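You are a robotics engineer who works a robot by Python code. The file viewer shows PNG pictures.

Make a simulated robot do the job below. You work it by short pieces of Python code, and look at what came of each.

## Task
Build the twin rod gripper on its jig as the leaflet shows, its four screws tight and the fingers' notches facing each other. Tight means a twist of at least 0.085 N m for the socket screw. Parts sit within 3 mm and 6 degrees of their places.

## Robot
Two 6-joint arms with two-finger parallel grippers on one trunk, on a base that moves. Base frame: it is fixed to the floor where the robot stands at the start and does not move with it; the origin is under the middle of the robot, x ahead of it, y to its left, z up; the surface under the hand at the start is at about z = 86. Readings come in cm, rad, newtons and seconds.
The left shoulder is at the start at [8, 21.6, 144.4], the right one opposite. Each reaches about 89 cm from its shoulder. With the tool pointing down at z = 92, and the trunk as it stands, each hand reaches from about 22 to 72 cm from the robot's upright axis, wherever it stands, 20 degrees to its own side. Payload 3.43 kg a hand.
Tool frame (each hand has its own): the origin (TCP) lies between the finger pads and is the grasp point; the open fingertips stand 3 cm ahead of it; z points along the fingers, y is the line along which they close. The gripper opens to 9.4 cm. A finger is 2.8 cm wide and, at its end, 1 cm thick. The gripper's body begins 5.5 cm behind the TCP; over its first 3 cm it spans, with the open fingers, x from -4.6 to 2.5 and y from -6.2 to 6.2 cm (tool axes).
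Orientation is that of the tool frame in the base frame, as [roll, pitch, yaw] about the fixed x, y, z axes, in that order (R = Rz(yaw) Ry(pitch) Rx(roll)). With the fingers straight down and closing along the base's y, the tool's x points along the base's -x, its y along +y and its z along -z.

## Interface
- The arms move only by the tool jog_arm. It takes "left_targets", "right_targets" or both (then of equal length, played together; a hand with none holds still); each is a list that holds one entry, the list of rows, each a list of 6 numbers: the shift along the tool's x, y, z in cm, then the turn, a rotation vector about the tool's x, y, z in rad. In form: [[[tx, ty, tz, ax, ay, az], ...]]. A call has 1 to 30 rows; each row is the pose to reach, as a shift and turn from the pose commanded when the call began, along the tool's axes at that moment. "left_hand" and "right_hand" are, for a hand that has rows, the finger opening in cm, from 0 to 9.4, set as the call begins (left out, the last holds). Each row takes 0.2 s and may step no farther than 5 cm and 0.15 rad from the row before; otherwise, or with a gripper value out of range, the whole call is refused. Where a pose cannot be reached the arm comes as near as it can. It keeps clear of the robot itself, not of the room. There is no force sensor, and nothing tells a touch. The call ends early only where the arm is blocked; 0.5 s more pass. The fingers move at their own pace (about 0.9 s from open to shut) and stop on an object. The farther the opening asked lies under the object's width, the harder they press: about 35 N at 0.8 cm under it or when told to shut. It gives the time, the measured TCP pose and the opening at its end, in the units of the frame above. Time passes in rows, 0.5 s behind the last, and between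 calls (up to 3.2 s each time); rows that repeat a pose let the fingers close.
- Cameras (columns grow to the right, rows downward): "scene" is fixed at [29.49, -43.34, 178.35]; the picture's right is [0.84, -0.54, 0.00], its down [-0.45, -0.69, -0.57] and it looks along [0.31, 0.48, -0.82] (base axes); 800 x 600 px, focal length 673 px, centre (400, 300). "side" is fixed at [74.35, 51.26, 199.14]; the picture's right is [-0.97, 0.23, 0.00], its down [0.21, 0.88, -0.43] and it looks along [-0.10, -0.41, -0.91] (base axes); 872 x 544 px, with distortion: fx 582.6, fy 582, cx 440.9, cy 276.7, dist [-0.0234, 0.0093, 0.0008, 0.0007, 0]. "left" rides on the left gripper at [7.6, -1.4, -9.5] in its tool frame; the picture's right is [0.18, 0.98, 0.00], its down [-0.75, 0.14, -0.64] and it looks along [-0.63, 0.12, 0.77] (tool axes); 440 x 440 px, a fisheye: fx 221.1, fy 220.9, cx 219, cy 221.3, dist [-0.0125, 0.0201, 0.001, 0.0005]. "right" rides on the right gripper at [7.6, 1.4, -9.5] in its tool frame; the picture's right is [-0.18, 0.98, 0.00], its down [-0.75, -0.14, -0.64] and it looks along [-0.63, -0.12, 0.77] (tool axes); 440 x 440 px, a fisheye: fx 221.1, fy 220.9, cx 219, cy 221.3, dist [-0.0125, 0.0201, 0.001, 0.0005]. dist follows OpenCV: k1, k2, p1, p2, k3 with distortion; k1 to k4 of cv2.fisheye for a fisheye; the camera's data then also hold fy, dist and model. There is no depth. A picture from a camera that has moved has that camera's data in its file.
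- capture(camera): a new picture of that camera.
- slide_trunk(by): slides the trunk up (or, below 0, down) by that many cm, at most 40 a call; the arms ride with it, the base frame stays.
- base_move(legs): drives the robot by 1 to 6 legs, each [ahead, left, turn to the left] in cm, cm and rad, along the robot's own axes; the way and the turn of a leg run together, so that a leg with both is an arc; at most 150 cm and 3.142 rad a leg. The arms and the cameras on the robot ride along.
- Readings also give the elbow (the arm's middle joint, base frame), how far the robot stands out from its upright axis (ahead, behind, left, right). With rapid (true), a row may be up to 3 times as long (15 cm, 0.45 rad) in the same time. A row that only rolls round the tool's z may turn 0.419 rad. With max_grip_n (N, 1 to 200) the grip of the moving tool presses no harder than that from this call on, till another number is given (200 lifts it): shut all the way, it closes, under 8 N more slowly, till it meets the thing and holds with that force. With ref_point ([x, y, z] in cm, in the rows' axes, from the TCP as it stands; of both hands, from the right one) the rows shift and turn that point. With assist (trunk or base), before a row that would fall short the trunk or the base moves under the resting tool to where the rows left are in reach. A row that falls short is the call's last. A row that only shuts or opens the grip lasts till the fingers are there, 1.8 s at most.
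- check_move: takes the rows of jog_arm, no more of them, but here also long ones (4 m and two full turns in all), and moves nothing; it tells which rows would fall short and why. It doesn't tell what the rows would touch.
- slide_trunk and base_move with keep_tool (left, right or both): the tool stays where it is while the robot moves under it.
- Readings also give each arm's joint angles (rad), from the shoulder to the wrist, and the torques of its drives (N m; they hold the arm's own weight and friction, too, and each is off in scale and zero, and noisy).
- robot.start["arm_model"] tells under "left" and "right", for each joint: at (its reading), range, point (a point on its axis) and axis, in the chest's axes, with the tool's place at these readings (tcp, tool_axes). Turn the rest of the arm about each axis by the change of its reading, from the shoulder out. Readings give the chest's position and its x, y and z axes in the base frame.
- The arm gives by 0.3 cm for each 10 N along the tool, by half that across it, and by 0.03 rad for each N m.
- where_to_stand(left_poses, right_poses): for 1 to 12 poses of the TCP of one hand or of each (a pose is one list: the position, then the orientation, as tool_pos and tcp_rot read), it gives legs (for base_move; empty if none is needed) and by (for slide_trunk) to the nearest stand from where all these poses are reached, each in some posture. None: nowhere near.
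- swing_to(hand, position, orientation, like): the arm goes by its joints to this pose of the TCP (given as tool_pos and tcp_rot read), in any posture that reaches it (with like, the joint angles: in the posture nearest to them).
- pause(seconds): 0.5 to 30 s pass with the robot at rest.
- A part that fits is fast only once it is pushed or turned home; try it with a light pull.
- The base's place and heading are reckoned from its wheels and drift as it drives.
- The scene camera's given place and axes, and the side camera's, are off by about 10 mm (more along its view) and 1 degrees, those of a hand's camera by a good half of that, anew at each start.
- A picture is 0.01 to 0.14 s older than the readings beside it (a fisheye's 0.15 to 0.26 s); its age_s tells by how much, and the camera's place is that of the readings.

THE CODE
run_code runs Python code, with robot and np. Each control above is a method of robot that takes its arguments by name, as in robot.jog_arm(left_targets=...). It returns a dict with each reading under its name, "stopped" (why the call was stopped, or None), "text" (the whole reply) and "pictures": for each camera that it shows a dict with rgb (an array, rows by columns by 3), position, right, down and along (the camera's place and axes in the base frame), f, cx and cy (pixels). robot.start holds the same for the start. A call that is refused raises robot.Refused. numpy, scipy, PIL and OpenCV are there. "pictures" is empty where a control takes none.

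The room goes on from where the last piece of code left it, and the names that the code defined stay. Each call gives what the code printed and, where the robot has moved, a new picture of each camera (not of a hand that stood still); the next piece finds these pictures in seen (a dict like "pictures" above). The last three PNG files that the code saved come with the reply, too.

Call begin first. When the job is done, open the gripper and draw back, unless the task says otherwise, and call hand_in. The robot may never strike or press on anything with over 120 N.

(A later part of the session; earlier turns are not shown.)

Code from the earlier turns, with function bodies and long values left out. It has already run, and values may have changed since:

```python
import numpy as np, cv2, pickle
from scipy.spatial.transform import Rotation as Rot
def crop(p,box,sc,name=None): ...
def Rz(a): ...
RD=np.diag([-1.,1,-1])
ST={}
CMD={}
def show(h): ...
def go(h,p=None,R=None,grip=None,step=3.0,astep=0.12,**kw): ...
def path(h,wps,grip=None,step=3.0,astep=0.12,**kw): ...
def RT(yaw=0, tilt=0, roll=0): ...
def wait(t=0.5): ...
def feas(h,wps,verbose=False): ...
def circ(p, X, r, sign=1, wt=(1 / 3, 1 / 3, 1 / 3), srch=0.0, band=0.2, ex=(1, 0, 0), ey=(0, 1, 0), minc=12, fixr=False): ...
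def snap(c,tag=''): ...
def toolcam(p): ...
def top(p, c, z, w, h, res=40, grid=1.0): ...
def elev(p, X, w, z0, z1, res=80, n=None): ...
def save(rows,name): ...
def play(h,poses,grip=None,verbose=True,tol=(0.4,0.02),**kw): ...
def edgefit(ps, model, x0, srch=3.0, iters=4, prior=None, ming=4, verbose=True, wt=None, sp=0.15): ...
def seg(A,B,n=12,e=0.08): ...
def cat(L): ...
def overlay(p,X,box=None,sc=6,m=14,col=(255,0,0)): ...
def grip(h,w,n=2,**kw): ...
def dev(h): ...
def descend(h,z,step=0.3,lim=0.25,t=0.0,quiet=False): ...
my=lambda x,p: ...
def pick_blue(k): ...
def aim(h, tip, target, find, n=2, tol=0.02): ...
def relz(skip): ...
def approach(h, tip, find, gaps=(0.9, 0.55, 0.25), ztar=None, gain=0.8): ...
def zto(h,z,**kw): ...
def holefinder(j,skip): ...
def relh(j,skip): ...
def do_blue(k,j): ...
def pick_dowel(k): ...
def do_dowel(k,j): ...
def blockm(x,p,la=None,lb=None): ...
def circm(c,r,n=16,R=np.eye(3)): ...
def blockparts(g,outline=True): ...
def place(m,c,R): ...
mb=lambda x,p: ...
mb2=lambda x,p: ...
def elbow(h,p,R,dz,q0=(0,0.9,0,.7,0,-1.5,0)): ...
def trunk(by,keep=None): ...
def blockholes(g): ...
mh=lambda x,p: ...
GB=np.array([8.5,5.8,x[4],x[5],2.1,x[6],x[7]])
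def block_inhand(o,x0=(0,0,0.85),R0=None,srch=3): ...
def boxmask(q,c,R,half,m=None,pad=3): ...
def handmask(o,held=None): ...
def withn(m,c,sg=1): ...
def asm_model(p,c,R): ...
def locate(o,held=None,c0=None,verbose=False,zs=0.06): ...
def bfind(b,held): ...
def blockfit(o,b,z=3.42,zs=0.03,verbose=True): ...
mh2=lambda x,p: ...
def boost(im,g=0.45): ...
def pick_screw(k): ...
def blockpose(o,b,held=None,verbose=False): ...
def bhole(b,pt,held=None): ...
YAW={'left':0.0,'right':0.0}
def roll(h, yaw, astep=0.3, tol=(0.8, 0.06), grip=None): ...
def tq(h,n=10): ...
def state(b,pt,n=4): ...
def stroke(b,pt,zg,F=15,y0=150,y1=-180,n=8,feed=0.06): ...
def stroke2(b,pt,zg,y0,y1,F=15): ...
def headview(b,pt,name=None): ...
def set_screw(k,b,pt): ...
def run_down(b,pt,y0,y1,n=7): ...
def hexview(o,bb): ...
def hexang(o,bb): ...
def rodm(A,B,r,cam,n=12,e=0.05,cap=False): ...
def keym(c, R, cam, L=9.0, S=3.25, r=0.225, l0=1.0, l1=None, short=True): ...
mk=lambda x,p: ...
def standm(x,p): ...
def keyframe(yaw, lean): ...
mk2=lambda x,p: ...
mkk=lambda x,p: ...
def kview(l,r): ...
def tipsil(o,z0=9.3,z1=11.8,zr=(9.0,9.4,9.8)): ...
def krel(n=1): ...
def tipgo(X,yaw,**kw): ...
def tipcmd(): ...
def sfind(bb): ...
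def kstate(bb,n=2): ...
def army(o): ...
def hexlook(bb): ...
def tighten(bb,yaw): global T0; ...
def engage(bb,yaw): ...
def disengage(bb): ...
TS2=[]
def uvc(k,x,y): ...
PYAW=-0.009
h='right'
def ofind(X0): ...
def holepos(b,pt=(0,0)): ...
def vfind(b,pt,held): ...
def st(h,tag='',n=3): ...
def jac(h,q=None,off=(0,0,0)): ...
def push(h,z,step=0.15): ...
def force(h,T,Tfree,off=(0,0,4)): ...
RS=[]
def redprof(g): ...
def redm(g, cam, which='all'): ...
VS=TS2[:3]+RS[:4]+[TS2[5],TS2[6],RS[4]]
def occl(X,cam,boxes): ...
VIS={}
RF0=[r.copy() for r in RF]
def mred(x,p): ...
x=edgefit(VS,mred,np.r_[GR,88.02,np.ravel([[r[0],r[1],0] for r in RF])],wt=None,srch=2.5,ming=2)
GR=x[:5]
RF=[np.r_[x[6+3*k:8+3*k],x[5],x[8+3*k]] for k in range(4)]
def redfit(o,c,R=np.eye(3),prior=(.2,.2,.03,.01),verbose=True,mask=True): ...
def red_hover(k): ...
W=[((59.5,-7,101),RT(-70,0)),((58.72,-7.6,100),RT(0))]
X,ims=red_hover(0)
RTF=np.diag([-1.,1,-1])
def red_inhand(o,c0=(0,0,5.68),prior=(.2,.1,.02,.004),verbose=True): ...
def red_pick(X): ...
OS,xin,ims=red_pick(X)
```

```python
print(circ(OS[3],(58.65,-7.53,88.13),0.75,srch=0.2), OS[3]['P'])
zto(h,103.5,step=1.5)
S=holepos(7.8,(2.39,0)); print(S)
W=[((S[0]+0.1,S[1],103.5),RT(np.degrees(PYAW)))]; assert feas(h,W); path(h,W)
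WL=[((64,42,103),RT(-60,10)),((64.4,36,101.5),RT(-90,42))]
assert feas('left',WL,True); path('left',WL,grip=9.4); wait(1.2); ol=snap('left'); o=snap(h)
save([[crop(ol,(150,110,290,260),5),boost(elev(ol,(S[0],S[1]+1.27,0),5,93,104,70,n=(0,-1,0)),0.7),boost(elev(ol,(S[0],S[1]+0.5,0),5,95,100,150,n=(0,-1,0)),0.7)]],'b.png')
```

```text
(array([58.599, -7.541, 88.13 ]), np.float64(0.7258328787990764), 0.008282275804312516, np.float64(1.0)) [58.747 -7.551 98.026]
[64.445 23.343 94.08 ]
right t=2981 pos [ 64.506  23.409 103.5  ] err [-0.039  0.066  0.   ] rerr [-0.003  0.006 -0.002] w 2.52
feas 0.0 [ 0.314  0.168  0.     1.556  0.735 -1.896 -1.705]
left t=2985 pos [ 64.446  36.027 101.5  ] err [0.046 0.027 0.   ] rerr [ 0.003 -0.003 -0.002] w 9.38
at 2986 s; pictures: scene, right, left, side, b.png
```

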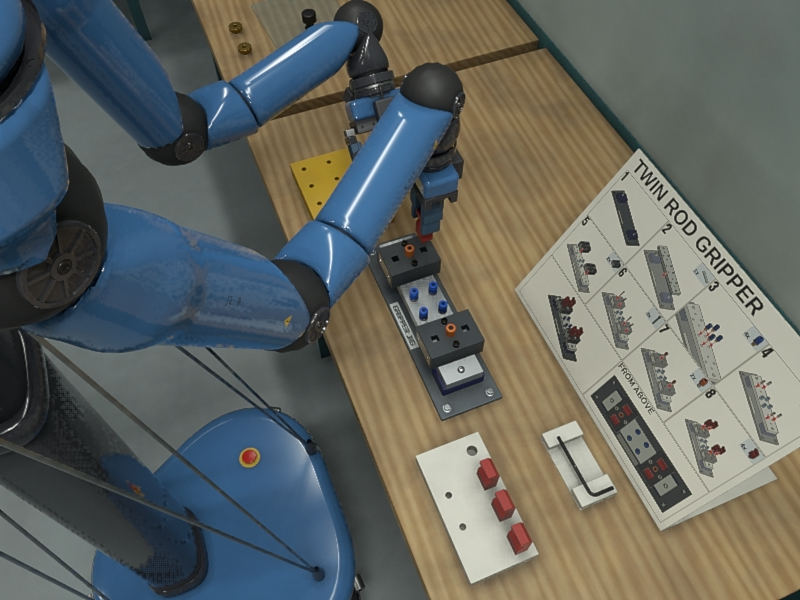

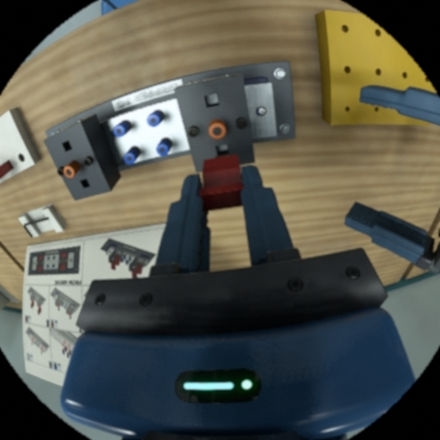

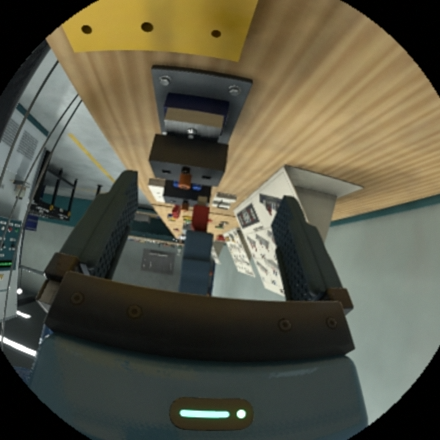

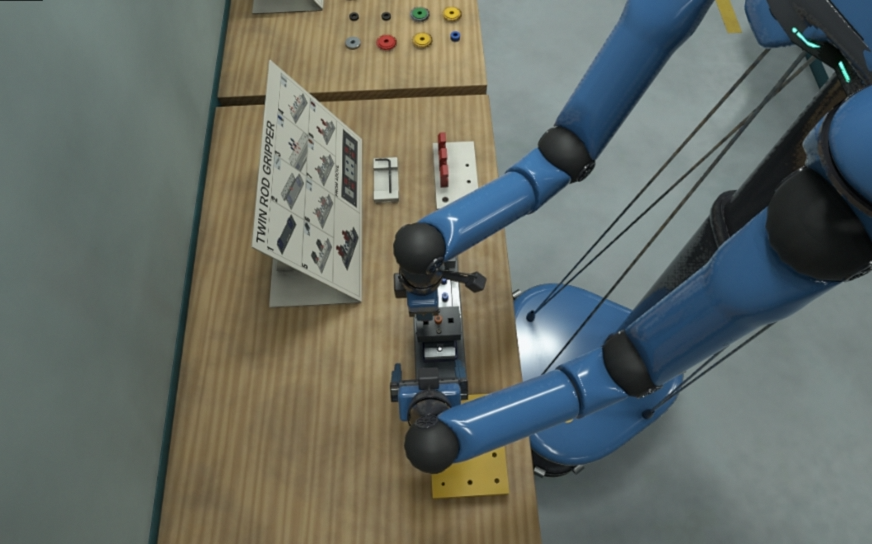

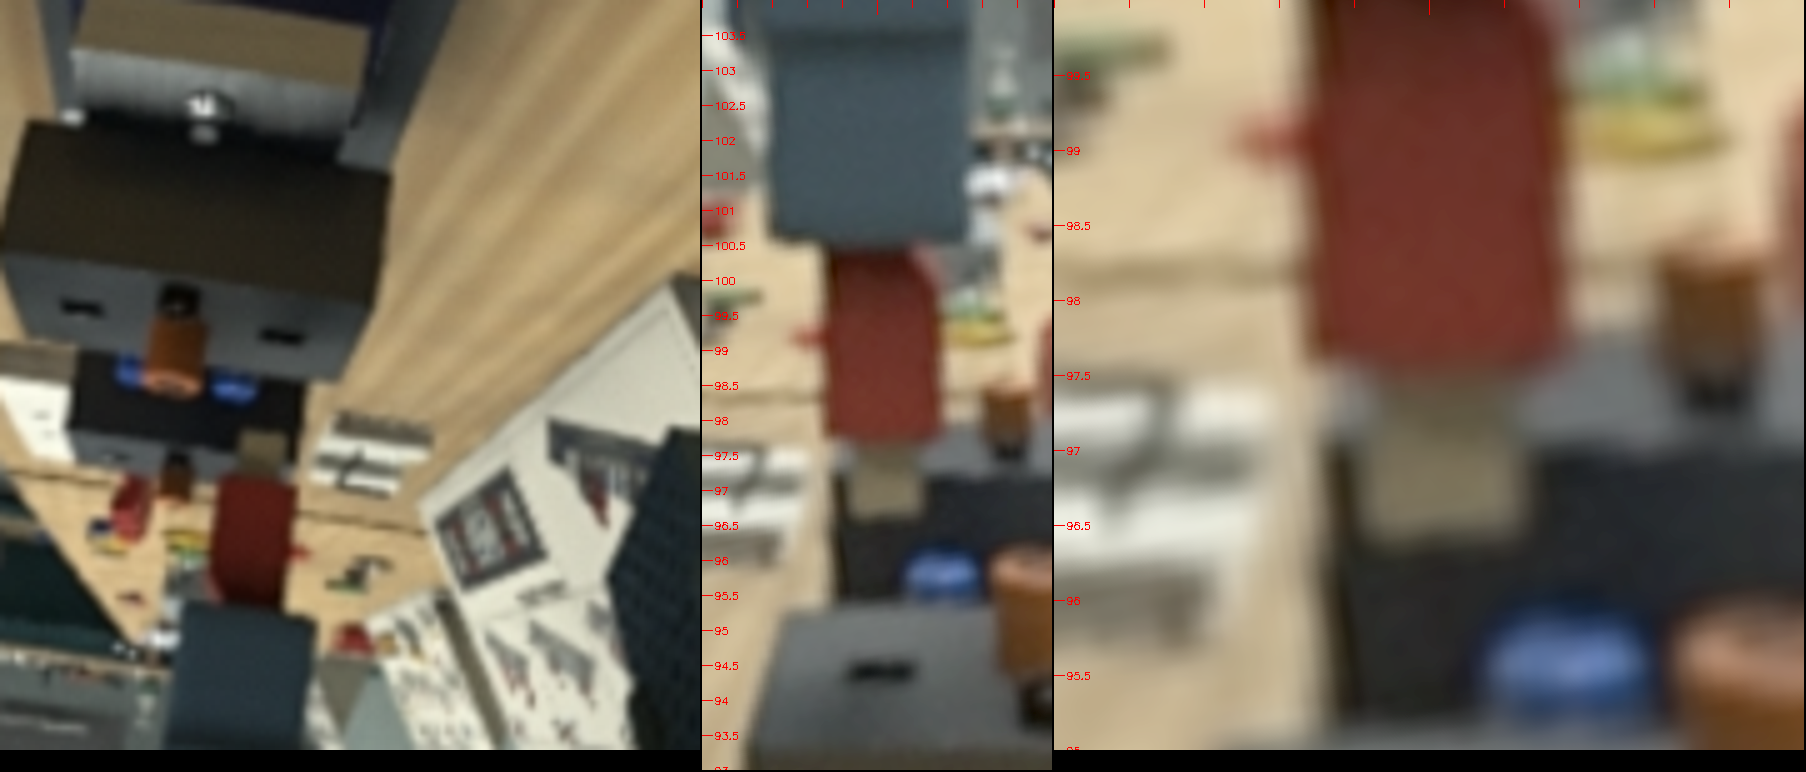

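```python
heldR=(np.array([0.1,0,3.25]),np.eye(3),np.array([.95,1.33,2.5]))
for b_ in(7.8,-7.8): ST['occ'].append((np.array([0,b_,4.1]),np.array([.75,.75,.8])))
tipR=np.array([0.13,0.01,6.95])
o,e=approach(h,tipR,vfind(7.8,(GB[2],0),heldR),gaps=(1.8,1.0,0.55,0.3),ztar=S[2])
print('body yaw vs hand',Rot.from_matrix(ST['bp'][1]@(o['R']@RD.T).T).as_rotvec())
wait(0.6); ol=snap('left')
save([[boost(overlay(o,place(blockholes(GB),*ST['bp'])[0],(160,90,290,220),5),0.6),boost(elev(ol,(S[0],S[1]+0.5,0),4,93,97,160,n=(0,-1,0)),0.6)]],'b.png')
```

```text
body [62.068 23.373 94.037] n 15 mad 0.18
 aim [ 0.064  0.019 -1.846]
  body [62.086 23.395 94.017] n 14 mad 0.17
 aim [ 0.021 -0.012 -1.062]
  body [62.075 23.36  94.009] n 12 mad 0.11
 aim [-0.007 -0.022 -0.607]
  body [62.064 23.402 94.011] n 11 mad 0.13
 aim [ 0.004  0.054 -0.352]
body yaw vs hand [ 0.001 -0.004  0.002]
at 2993 s; pictures: scene, right, side, b.png
```

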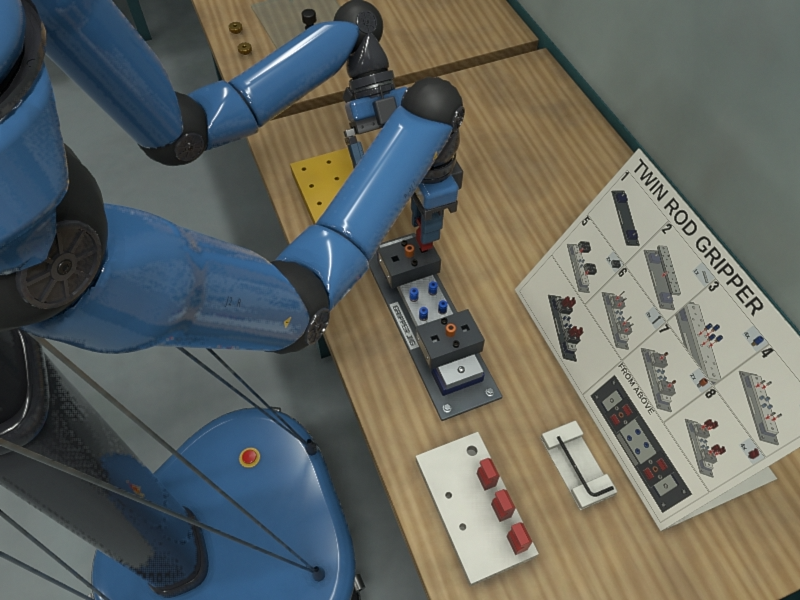

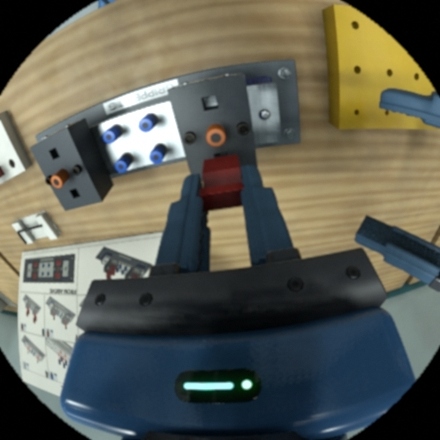

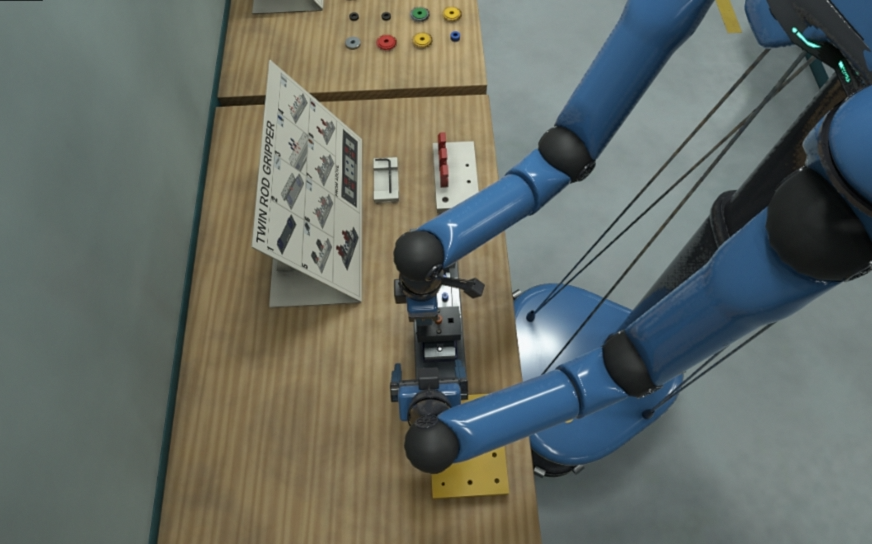

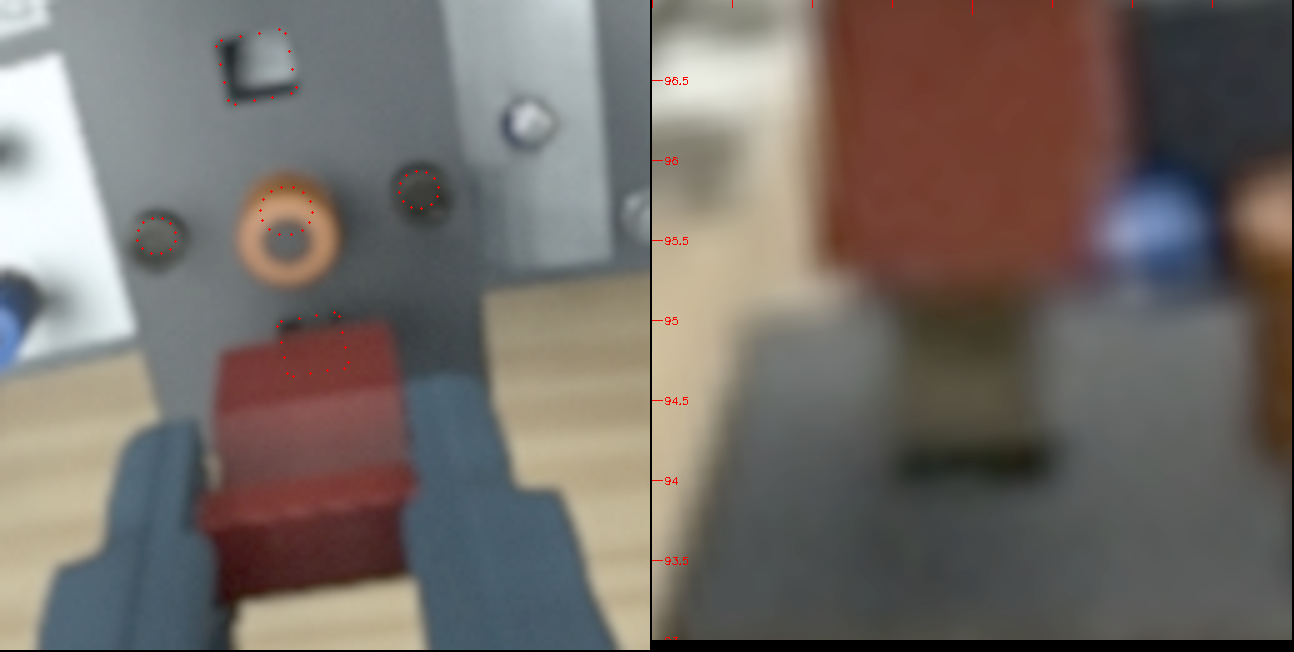

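```python
go(h,CMD[h][0]+[-0.05,0,-0.05],verbose=False); Tfree=tq(h,8)
ok=descend(h,99.8,step=0.2,lim=0.22,t=0.5); print(ok); wait(0.5); ol=snap('left'); o=snap(h)
x,im=red_inhand(o,(0,0,5.7))
save([[im,boost(elev(ol,(S[0],S[1]+0.5,0),4,93,97,130,n=(0,-1,0)),0.6)]],'b.png')
```

```text
z 101.03 [0.105 0.053 0.043] [-0.169  0.614 -0.108] [15.41  6.69 -0.17]
z 100.83 [ 0.137 -0.011  0.03 ] [-0.187  0.632 -0.155] [15.85  6.41 -0.22]
z 100.63 [ 0.097 -0.07   0.008] [-0.026  0.24  -0.078] [13.23  5.56 -0.85]
z 100.43 [0.008 0.037 0.009] [ 0.21   0.556 -0.119] [14.49  5.9  -0.56]
z 100.23 [-0.007 -0.038  0.083] [ 0.151  0.059 -0.193] [13.59  5.41 -0.77]
z 100.03 [-0.044 -0.046  0.148] [ 0.     0.076 -0.236] [13.77  5.66 -0.81]
z 99.83 [-0.035  0.044  0.089] [-0.024 -0.174 -0.212] [13.27  5.01 -1.08]
z 99.80 [-0.044  0.037  0.119] [-0.02  -0.175 -0.214] [13.58  5.78 -1.05]
True
fit [0.093 0.027 5.703 0.001] n 26 mad 0.224 in 0.77
at 3008 s; pictures: scene, right, side, b.png
```

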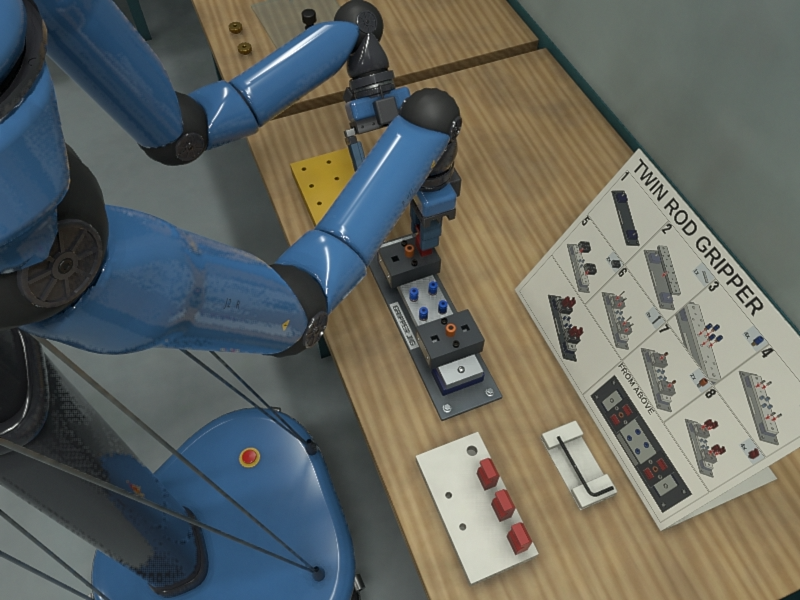

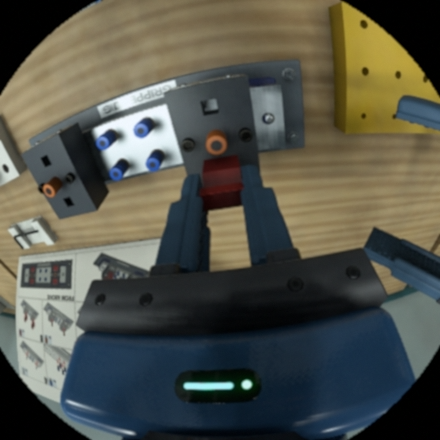

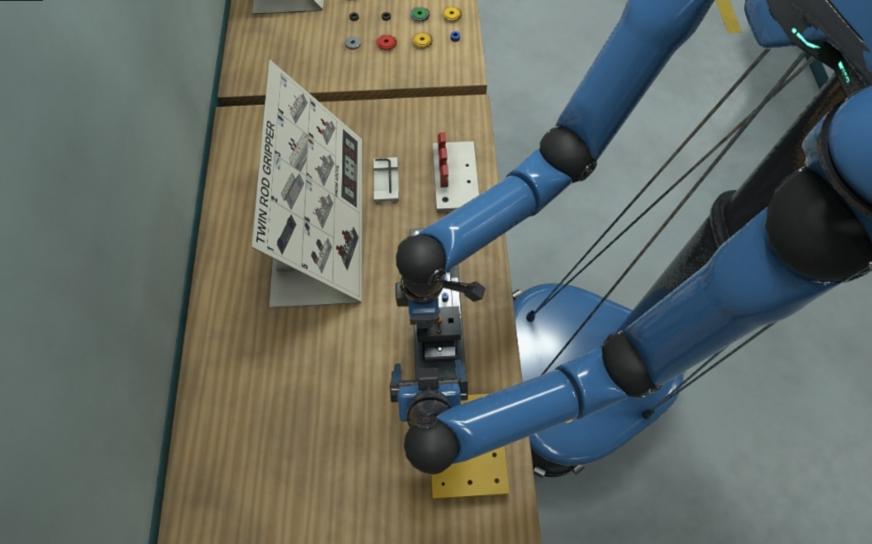

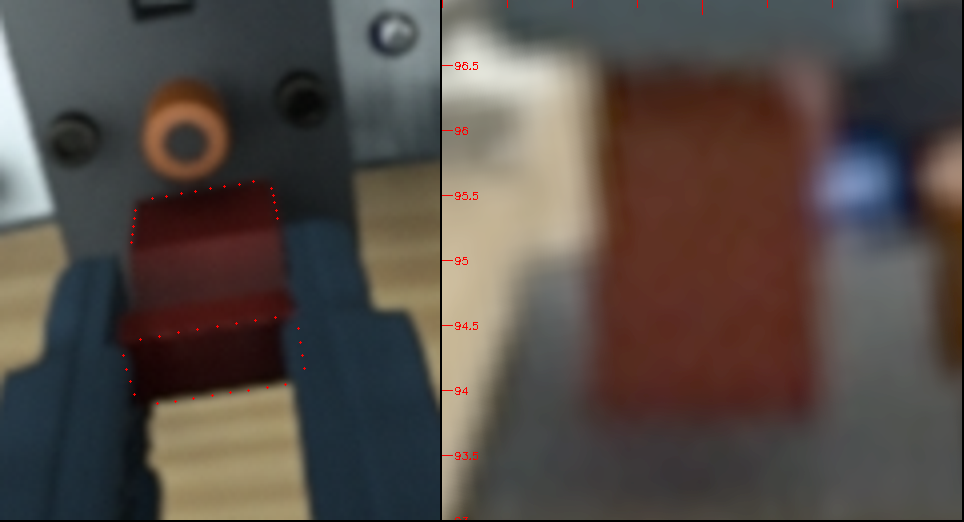

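```python
go(h,CMD[h][0]+[-0.1,-0.02,0],verbose=False,tol=(1,0.05))
for z in (99.7,99.5,99.2,98.8,99.4,99.75,99.9,100.0):
    push(h,z); d,T=st(h,'',5); print('     at %.3f'%(z+d[2]),'F radial,up',force(h,T,Tfree,(0,0,6.3)))
```

```text
z 99.70 dev [0.057 0.054 0.219] tq [11.948  4.772 -1.15 ] w 2.52
     at 99.919 F radial,up [-3.766  3.418]
 z 99.50 dev [0.057 0.054 0.419] tq [10.394  3.684 -0.976] w 2.52
     at 99.919 F radial,up [-3.095  7.324]
 z 99.20 dev [0.052 0.063 0.719] tq [ 8.546  2.372 -0.366] w 2.52
     at 99.919 F radial,up [-0.95  13.373]
 z 98.80 dev [0.048 0.061 1.112] tq [ 4.726  0.202 -0.354] w 2.52
     at 99.912 F radial,up [-1.155 20.545]
 z 99.40 dev [0.047 0.052 0.519] tq [ 9.82   3.466 -0.894] w 2.52
     at 99.919 F radial,up [-2.988  8.457]
 z 99.75 dev [0.055 0.061 0.171] tq [12.718  4.834 -0.832] w 2.52
     at 99.921 F radial,up [-2.281  3.81 ]
 z 99.90 dev [0.043 0.054 0.021] tq [12.686  5.26  -1.226] w 2.52
     at 99.921 F radial,up [-4.029  1.641]
 z 100.00 dev [ 0.037  0.048 -0.08 ] tq [13.474  5.924 -1.314] w 2.52
     at 99.920 F radial,up [-4.475 -0.56 ]
at 3039 s; pictures: scene, side
```

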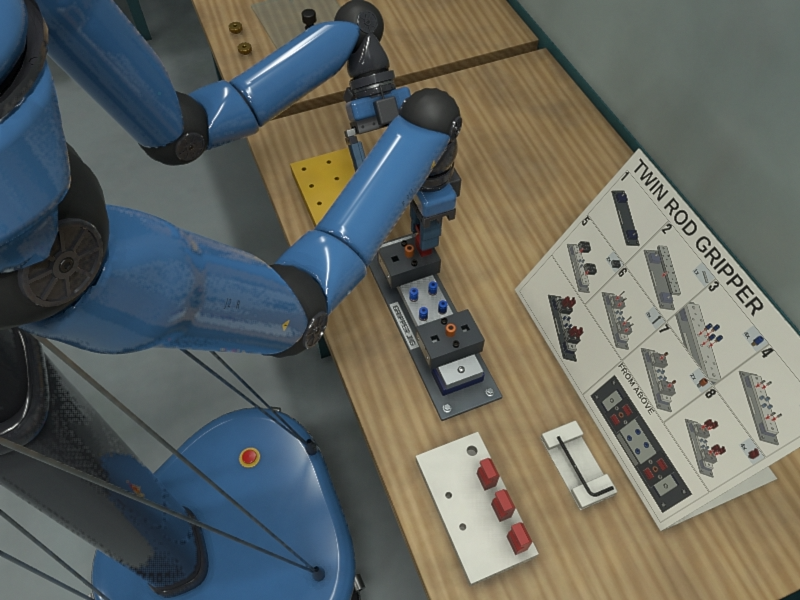

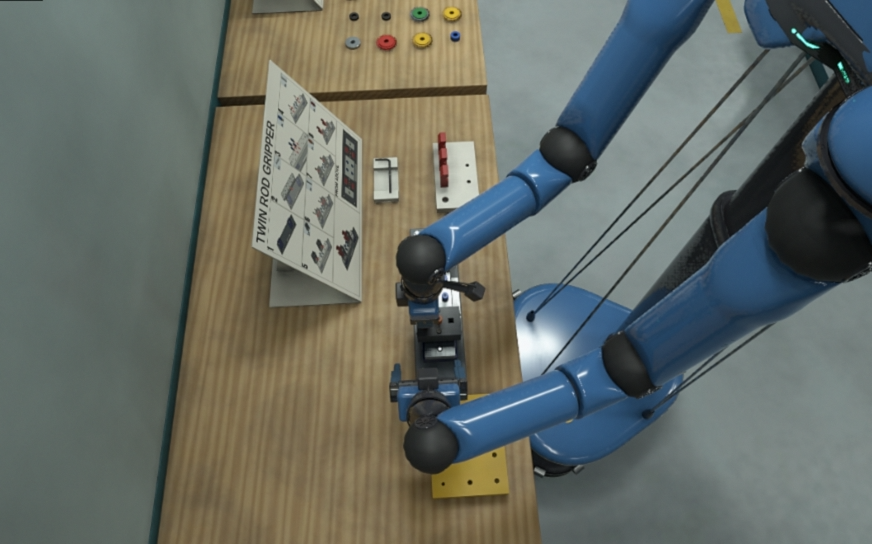

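```python
p0,R0=CMD[h]
def setp(h,dp=(0,0,0),rv=(0,0,0),about=(0,0,0)):
    p,R=CMD[h]; c=p+R@about; R2=Rot.from_rotvec(rv).as_matrix()@R
    play(h,[(c+dp-R2@about,R2)]*2,verbose=False,tol=(2,0.08))
def rep(h,tag='',off=(0,0,6.3)):
    d,T=st(h,tag,5); print('     at %.3f'%(CMD[h][0][2]+d[2]),'F radial,up',force(h,T,Tfree,off),'j1',round(T[0]-Tfree[0],2),'j5',round(T[4]-Tfree[4],2),'rot',dev(h)[1]*100); return d,T
push(h,99.8); rep(h)
setp(h,(0.15,0.06,0),(0,-0.005,0),(0,0,6.3)); rep(h)
setp(h,(0.1,0.05,0)); rep(h)
for z in (99.4,98.9):
    push(h,z); rep(h)
ol=snap('left')
save([[boost(elev(ol,(S[0],S[1]+1.27,0),4,93,97,130,n=(0,-1,0)),0.6)]],'b.png')
```

```text
z 99.80 dev [0.039 0.053 0.118] tq [12.774  5.078 -1.254] w 2.52
     at 99.918 F radial,up [-3.882  1.839] j1 0.19 j5 -0.03 rot [ 0.021 -0.043 -0.233]
 z 99.80 dev [-0.08  -0.002  0.118] tq [13.006  4.972 -0.57 ] w 2.52
     at 99.918 F radial,up [-1.37   4.224] j1 0.54 j5 -0.2 rot [ 0.026  0.448 -0.236]
 z 99.80 dev [-0.179 -0.05   0.116] tq [15.968  6.392  0.198] w 2.52
     at 99.916 F radial,up [1.648 1.844] j1 1.08 j5 -0.65 rot [-0.057  0.375 -0.236]
 z 99.40 dev [-0.182 -0.043  0.515] tq [12.5    4.534  0.518] w 2.52
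     at 99.915 F radial,up [2.335 9.2  ] j1 0.78 j5 -0.51 rot [-0.173  0.334 -0.241]
 z 98.90 dev [-0.175 -0.002  0.996] tq [8.452 1.798 0.914] w 2.52
     at 99.896 F radial,up [ 3.84  18.967] j1 0.46 j5 -0.28 rot [-0.043  0.167 -0.149]
at 3058 s; pictures: scene, side, b.png
```

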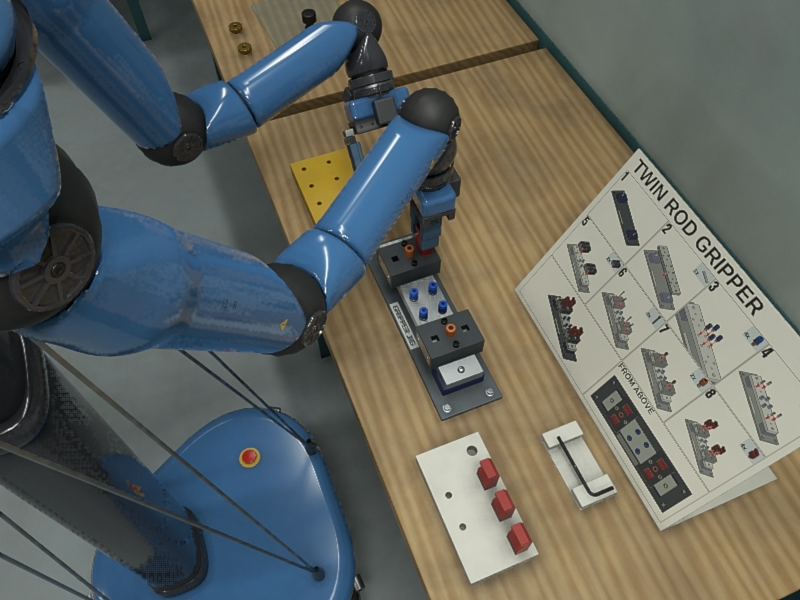

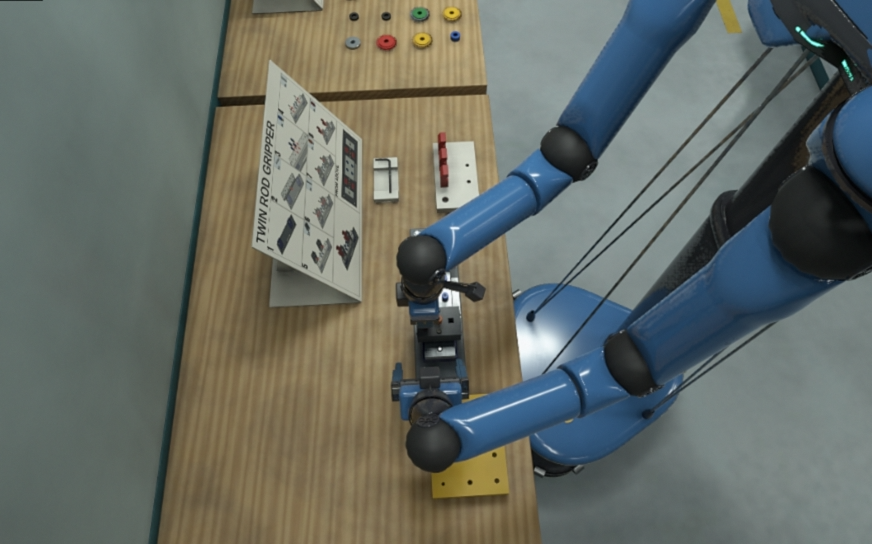

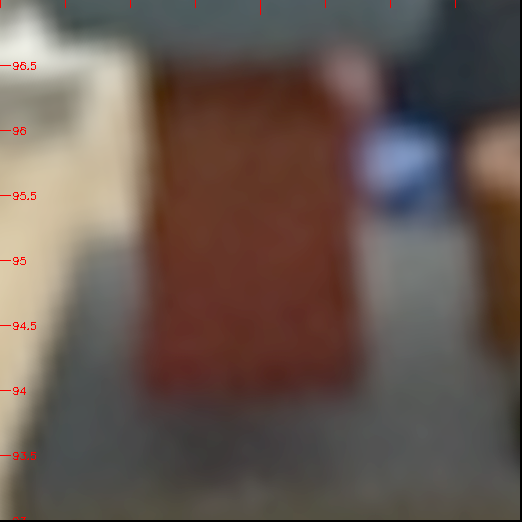

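```python
show('left'); print(ST['r']['text']); print(dev('left'))
setp(h,(-0.05,-0.02,0)); push(h,99.8); rep(h); show('left')
```

```text
left t=3058 pos [ 64.32   35.934 101.6  ] err [-0.08  -0.066  0.1  ] rerr [ 0.005 -0.003 -0.005] w 9.38
time_s: 3057.9
left_tool_pos: [69.54, 24.34, 101.6]
left_tcp_rot: [3.137, 0.728, 1.39]
left_grip_width: 9.38
left_joint angles: [0.314, 0.171, 0.0, 1.557, 0.733, -1.897, -1.707]
left_joint torques: [-1.81, 15.88, -2.96, 9.87, 0.43, -0.06, 0.21]
left_elbow: [40.46, 33.39, 115.56]
right_tool_pos: [67.48, 11.92, 99.9]
right_tcp_rot: [3.141, 0.004, 2.958]
right_grip_width: 2.52
right_joint angles: [-0.642, 0.41, 0.0, 1.323, -0.002, -1.733, 0.656]
right_joint torques: [0.13, 8.73, 0.06, 1.8, -0.14, 0.89, -0.03]
right_elbow: [39.26, -2.66, 118.95]
trunk travel left (down, up): [-83.9, 0.1]
robot x, y, heading: [18.67, 11.82, -0.168]
stands out: [53.7, 37.0, 40.2, 38.0]
chest position: [18.85, 12.02, 150.62]
chest axes: [[0.9856, -0.1688, 0.0021], [0.1688, 0.9856, 0.0005], [-0.0022, -0.0001, 1.0]]
(array([-0.166, -0.1  ,  0.141]), array([ 0.004, -0.004, -0.003]))
 z 99.80 dev [-0.13   0.012  0.1  ] tq [14.388  5.808  0.064] w 2.52
     at 99.900 F radial,up [0.78  3.722] j1 0.25 j5 -0.2 rot [-0.036  0.122 -0.142]
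left t=3063 pos [ 64.408  35.837 101.53 ] err [ 0.008 -0.163  0.03 ] rerr [ 0.003 -0.002 -0.001] w 9.38
at 3063 s; pictures: scene, side
```

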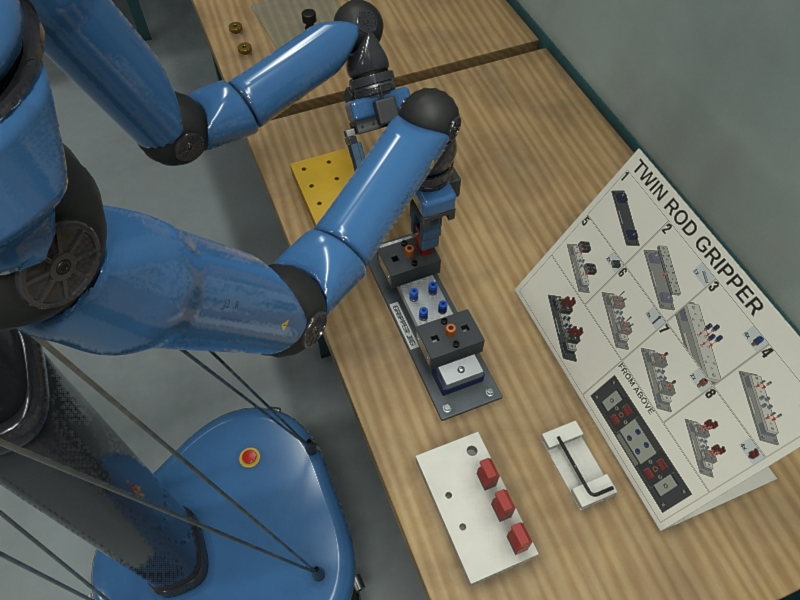

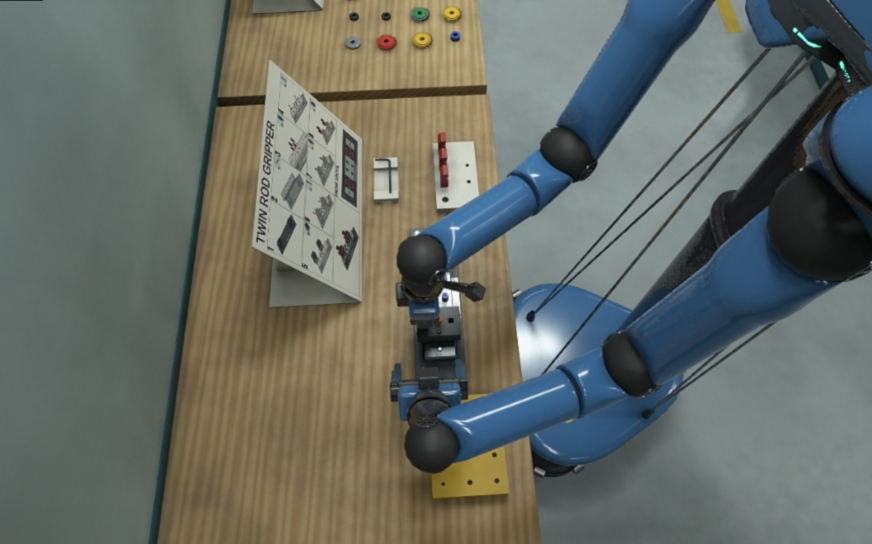

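```python
for z in (100.0,100.15,100.25):
    push(h,z,0.08); rep(h)
push(h,99.0); rep(h); push(h,99.8); wait(0.5)
grip(h,3.3); wait(0.5); o0=snap(h); zto(h,103.5,step=0.7); wait(1.0); o1=snap(h); ol=snap('left')
ST['filled'][7.8].append((np.array([GB[2],0.]),0.9)); ST['occ'].append((np.array([GB[2],7.77,5.85]),np.array([.95,1.35,2.5])))
def redcheck(o,b,sa):
    c,R=blockpose(o,b); c0=c+R@[sa*GB[2],0,0]; Rf=R@Rz(0 if sa>0 else np.pi)
    x=redfit(o,c0,Rf,prior=(.2,.2,.3,.02),mask=False); print('offset from seat',R.T@(x[:3]-c0),'yaw',x[3]); return x
redcheck(o1,7.8,1)
save([[overlay(o1,ST['lastm'],(160,90,290,220),4),boost(elev(ol,(S[0]-1,S[1]+1.27,0),7,92.5,100,80,n=(0,-1,0)),0.6)]],'b.png')
```

```text
z 100.00 dev [-0.123  0.018 -0.102] tq [17.08   7.234  0.07 ] w 2.52
     at 99.898 F radial,up [ 1.103 -1.083] j1 -0.2 j5 -0.14 rot [-0.051  0.139 -0.034]
 z 100.15 dev [-0.1   -0.06  -0.009] tq [15.67  6.66 -0.15] w 2.52
     at 100.141 F radial,up [0.044 0.348] j1 0.07 j5 0.0 rot [-0.451 -0.041 -0.113]
 z 100.25 dev [-0.053 -0.007 -0.075] tq [16.108  6.828 -0.042] w 2.52
     at 100.175 F radial,up [0.514 0.055] j1 0.25 j5 -0.07 rot [-0.459  0.076 -0.05 ]
 z 99.00 dev [-0.155 -0.1    0.869] tq [8.384 1.94  0.326] w 2.52
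     at 99.869 F radial,up [ 1.731 16.737] j1 0.06 j5 0.0 rot [-0.232 -0.163  0.   ]
right grip 3.3 -> 3.32
fit [64.511 23.436 94.168 -0.008] n 42 mad 0.158 in 0.81
offset from seat [0.031 0.033 0.107] yaw -0.008028460175226933
at 3085 s; pictures: scene, right, side, b.png
```

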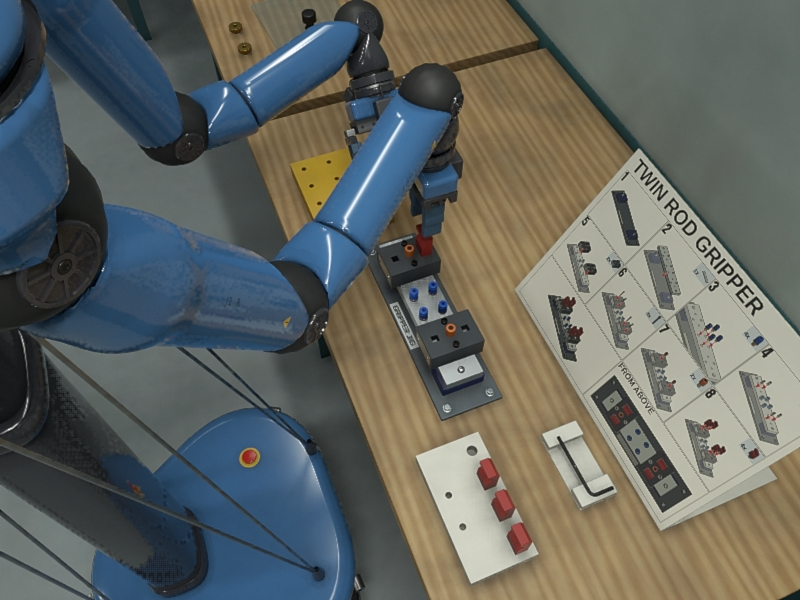

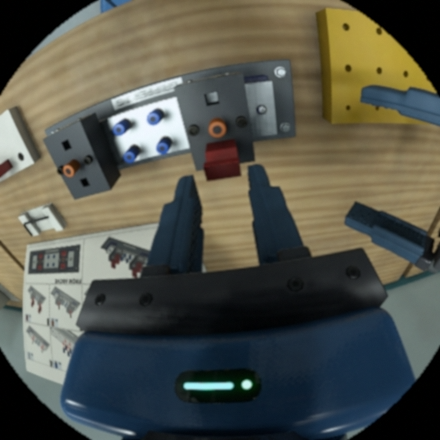

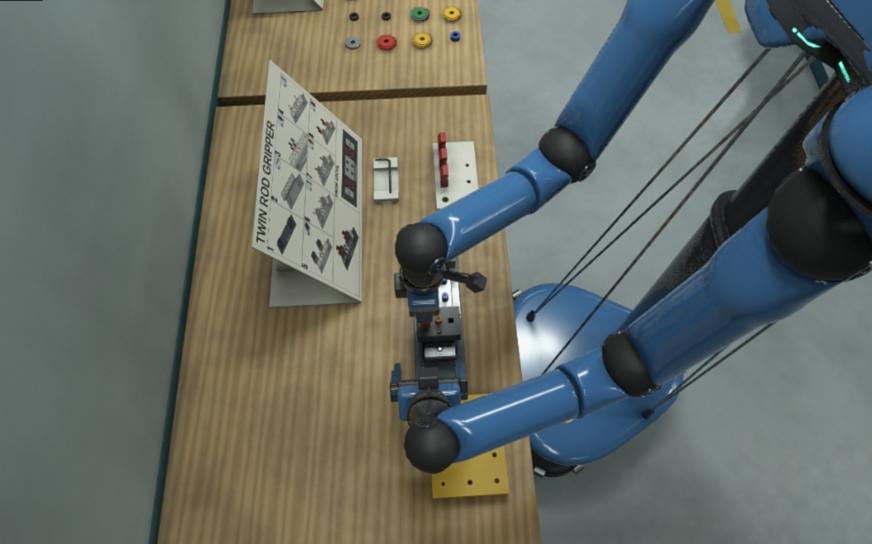

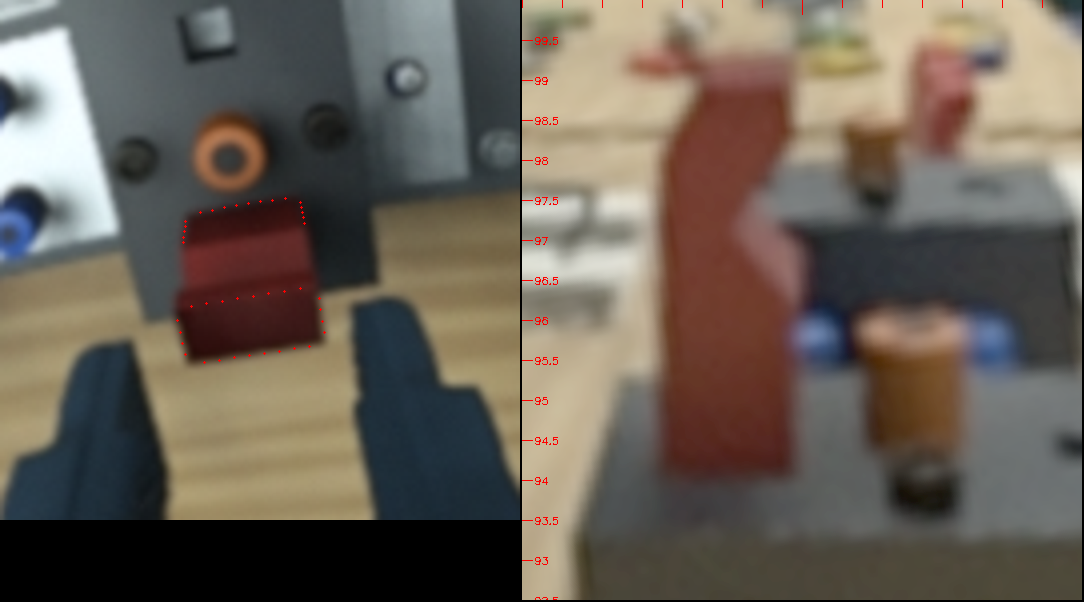

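```python
go('left',(59.7,36,101.5),RT(-90,42),verbose=False)
W=[((62,16,104),RT(0)),((58.7,-12.09,101),RT(0))]; assert feas(h,W); path(h,W,grip=3.2)
X,ims0=red_hover(1); print(X)
OS,xin,ims=red_pick(X)
print(circ(OS[3],(X[0]-0.1,X[1],88.13),0.73,srch=0.2), OS[3]['P'])
save([ims0+ims[:1]+ims[3:]],'b.png')
```

```text
right t=3090 pos [ 58.636 -12.231 101.07 ] err [-0.064 -0.141  0.07 ] rerr [0.001 0.005 0.002] w 3.21
fit [ 58.673 -12.041  88.131  -0.002] n 42 mad 0.18 in 0.93
fit [ 58.695 -11.985  88.103  -0.   ] n 39 mad 0.105 in 0.9
[ 58.684 -12.013  88.117  -0.001]
fit [-0.086  0.041  5.714  0.001] n 34 mad 0.172 in 0.82
right grip 0 -> 2.53
fit [-0.063 -0.005  5.691  0.   ] n 24 mad 0.233 in 0.83
(array([-0.087, -0.022,  0.021]), array([-0.002,  0.004, -0.   ]))
fit [-0.071 -0.001  5.695 -0.   ] n 22 mad 0.219 in 0.82
fit [-0.053 -0.002  5.686  0.   ] n 24 mad 0.215 in 0.88
w 2.53
(array([ 58.659, -11.947,  88.13 ]), np.float64(0.7201724677626211), 0.011008543365615778, np.float64(1.0)) [ 58.68  -12.013  98.004]
at 3106 s; pictures: scene, right, left, side, b.png
```

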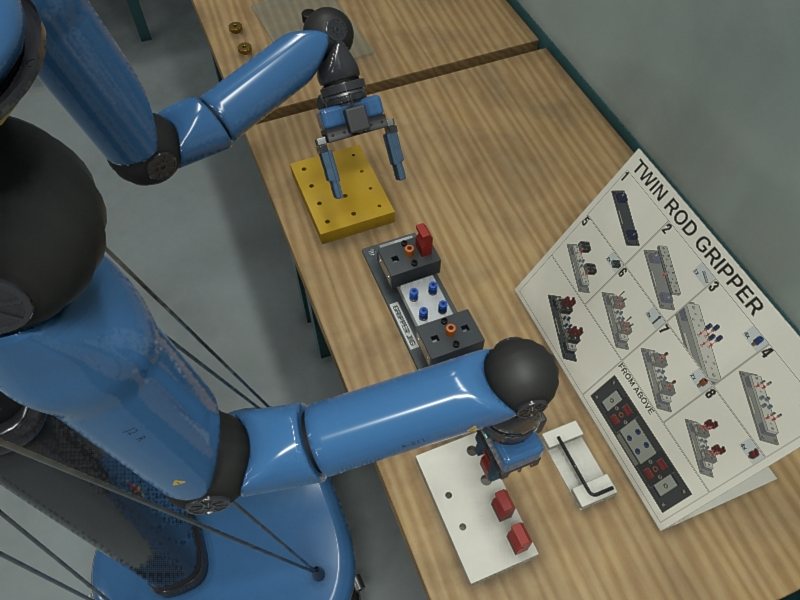

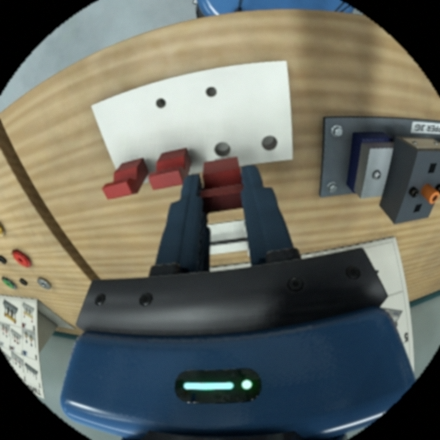

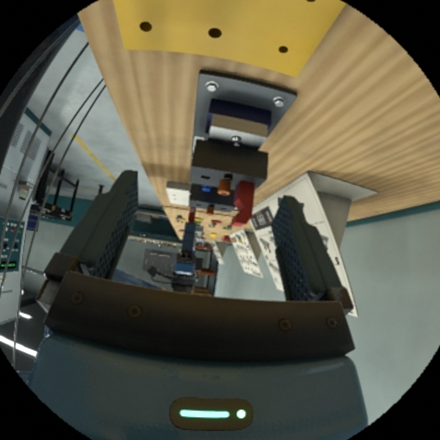

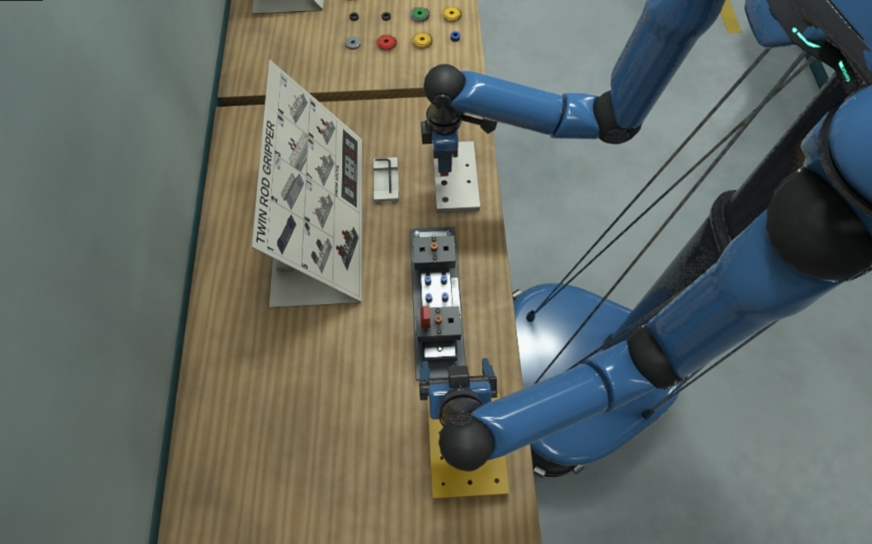

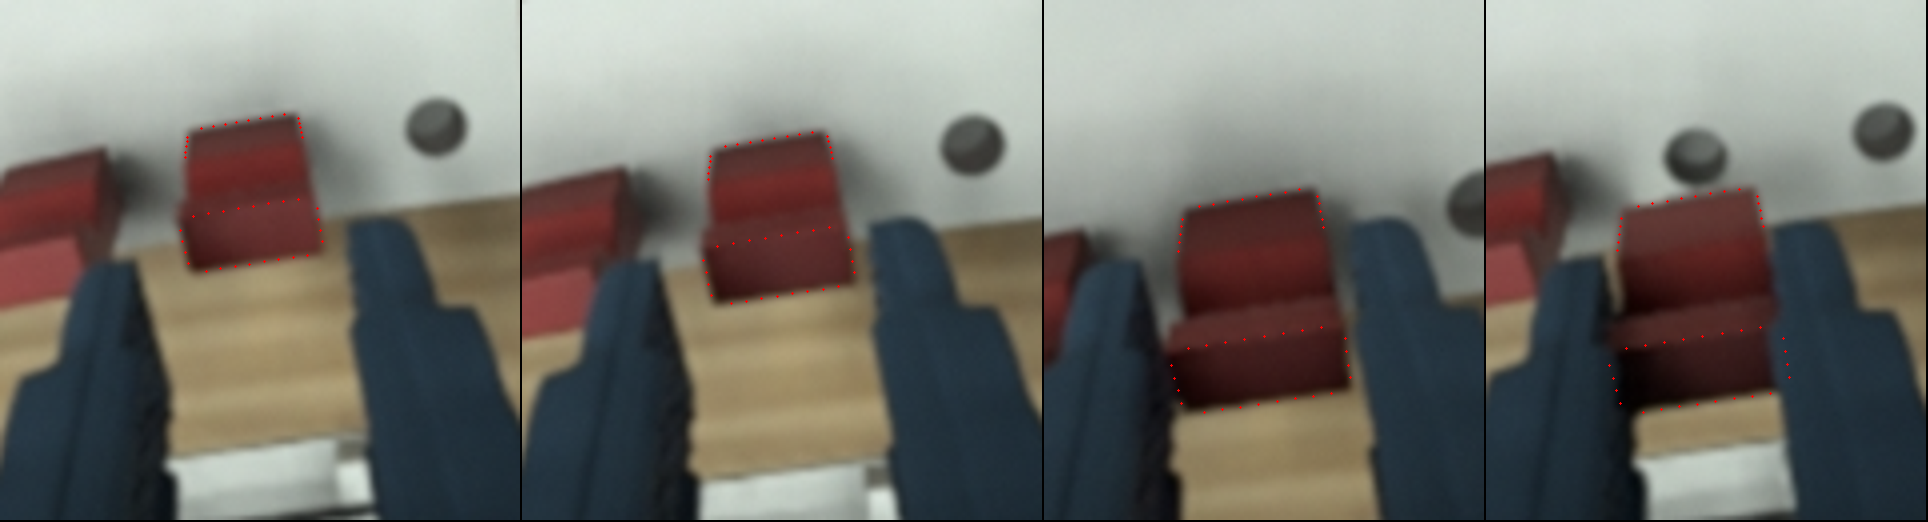

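```python
tipR=np.array([xin[0]+0.02,0.0,xin[2]+1.25]); heldR=(np.array([xin[0],0,3.25]),np.eye(3),np.array([.95,1.33,2.5]))
zto(h,103.5,step=1.5)
S=holepos(7.8,(-GB[2],0)); Ri=RT(180+np.degrees(PYAW)+0.15)
W=[((57,2,103.5),RT(60)),((57,12,103.5),RT(130)),((57.5,19,103.5),Ri),((*(S-Ri@tipR)[:2],103.5),Ri)]; assert feas(h,W,True); path(h,W,step=2.5)
o,e=approach(h,tipR,vfind(7.8,(-GB[2],0),heldR),gaps=(1.8,1.0,0.55,0.3),ztar=S[2])
print('body yaw vs hand',Rot.from_matrix(ST['bp'][1]@Rz(np.pi)@(o['R']@RD.T).T).as_rotvec())
wait(0.6); ol=snap('left')
save([[boost(overlay(o,np.vstack([place(blockholes(GB),*ST['bp'])[0],ST['lastm']]),(100,60,330,220),4),0.6),boost(elev(ol,(S[0],S[1]+0.5,0),4,93,97,160,n=(0,-1,0)),0.6)]],'b.png')
```

```text
feas 0.0 [-0.704  0.31   0.     1.591 -0.    -1.901 -2.428]
right t=3114 pos [ 59.6    23.365 103.47 ] err [-0.096 -0.021 -0.03 ] rerr [-0.003  0.005  0.   ] w 2.53
  body [62.09  23.428 94.083] n 4 mad 0.21
 aim [ 0.075  0.075 -1.805]
  body [62.085 23.429 94.066] n 2 mad 0.06
 aim [ 0.031  0.036 -1.039]
  body [62.044 23.406 94.031] n 0 mad nan
 aim [-0.057 -0.051 -0.606]
  body [62.102 23.41  94.115] n 0 mad nan
 aim [ 0.037 -0.001 -0.304]
body yaw vs hand [ 0.001 -0.004  0.001]
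at 3121 s; pictures: scene, right, side, b.png
```

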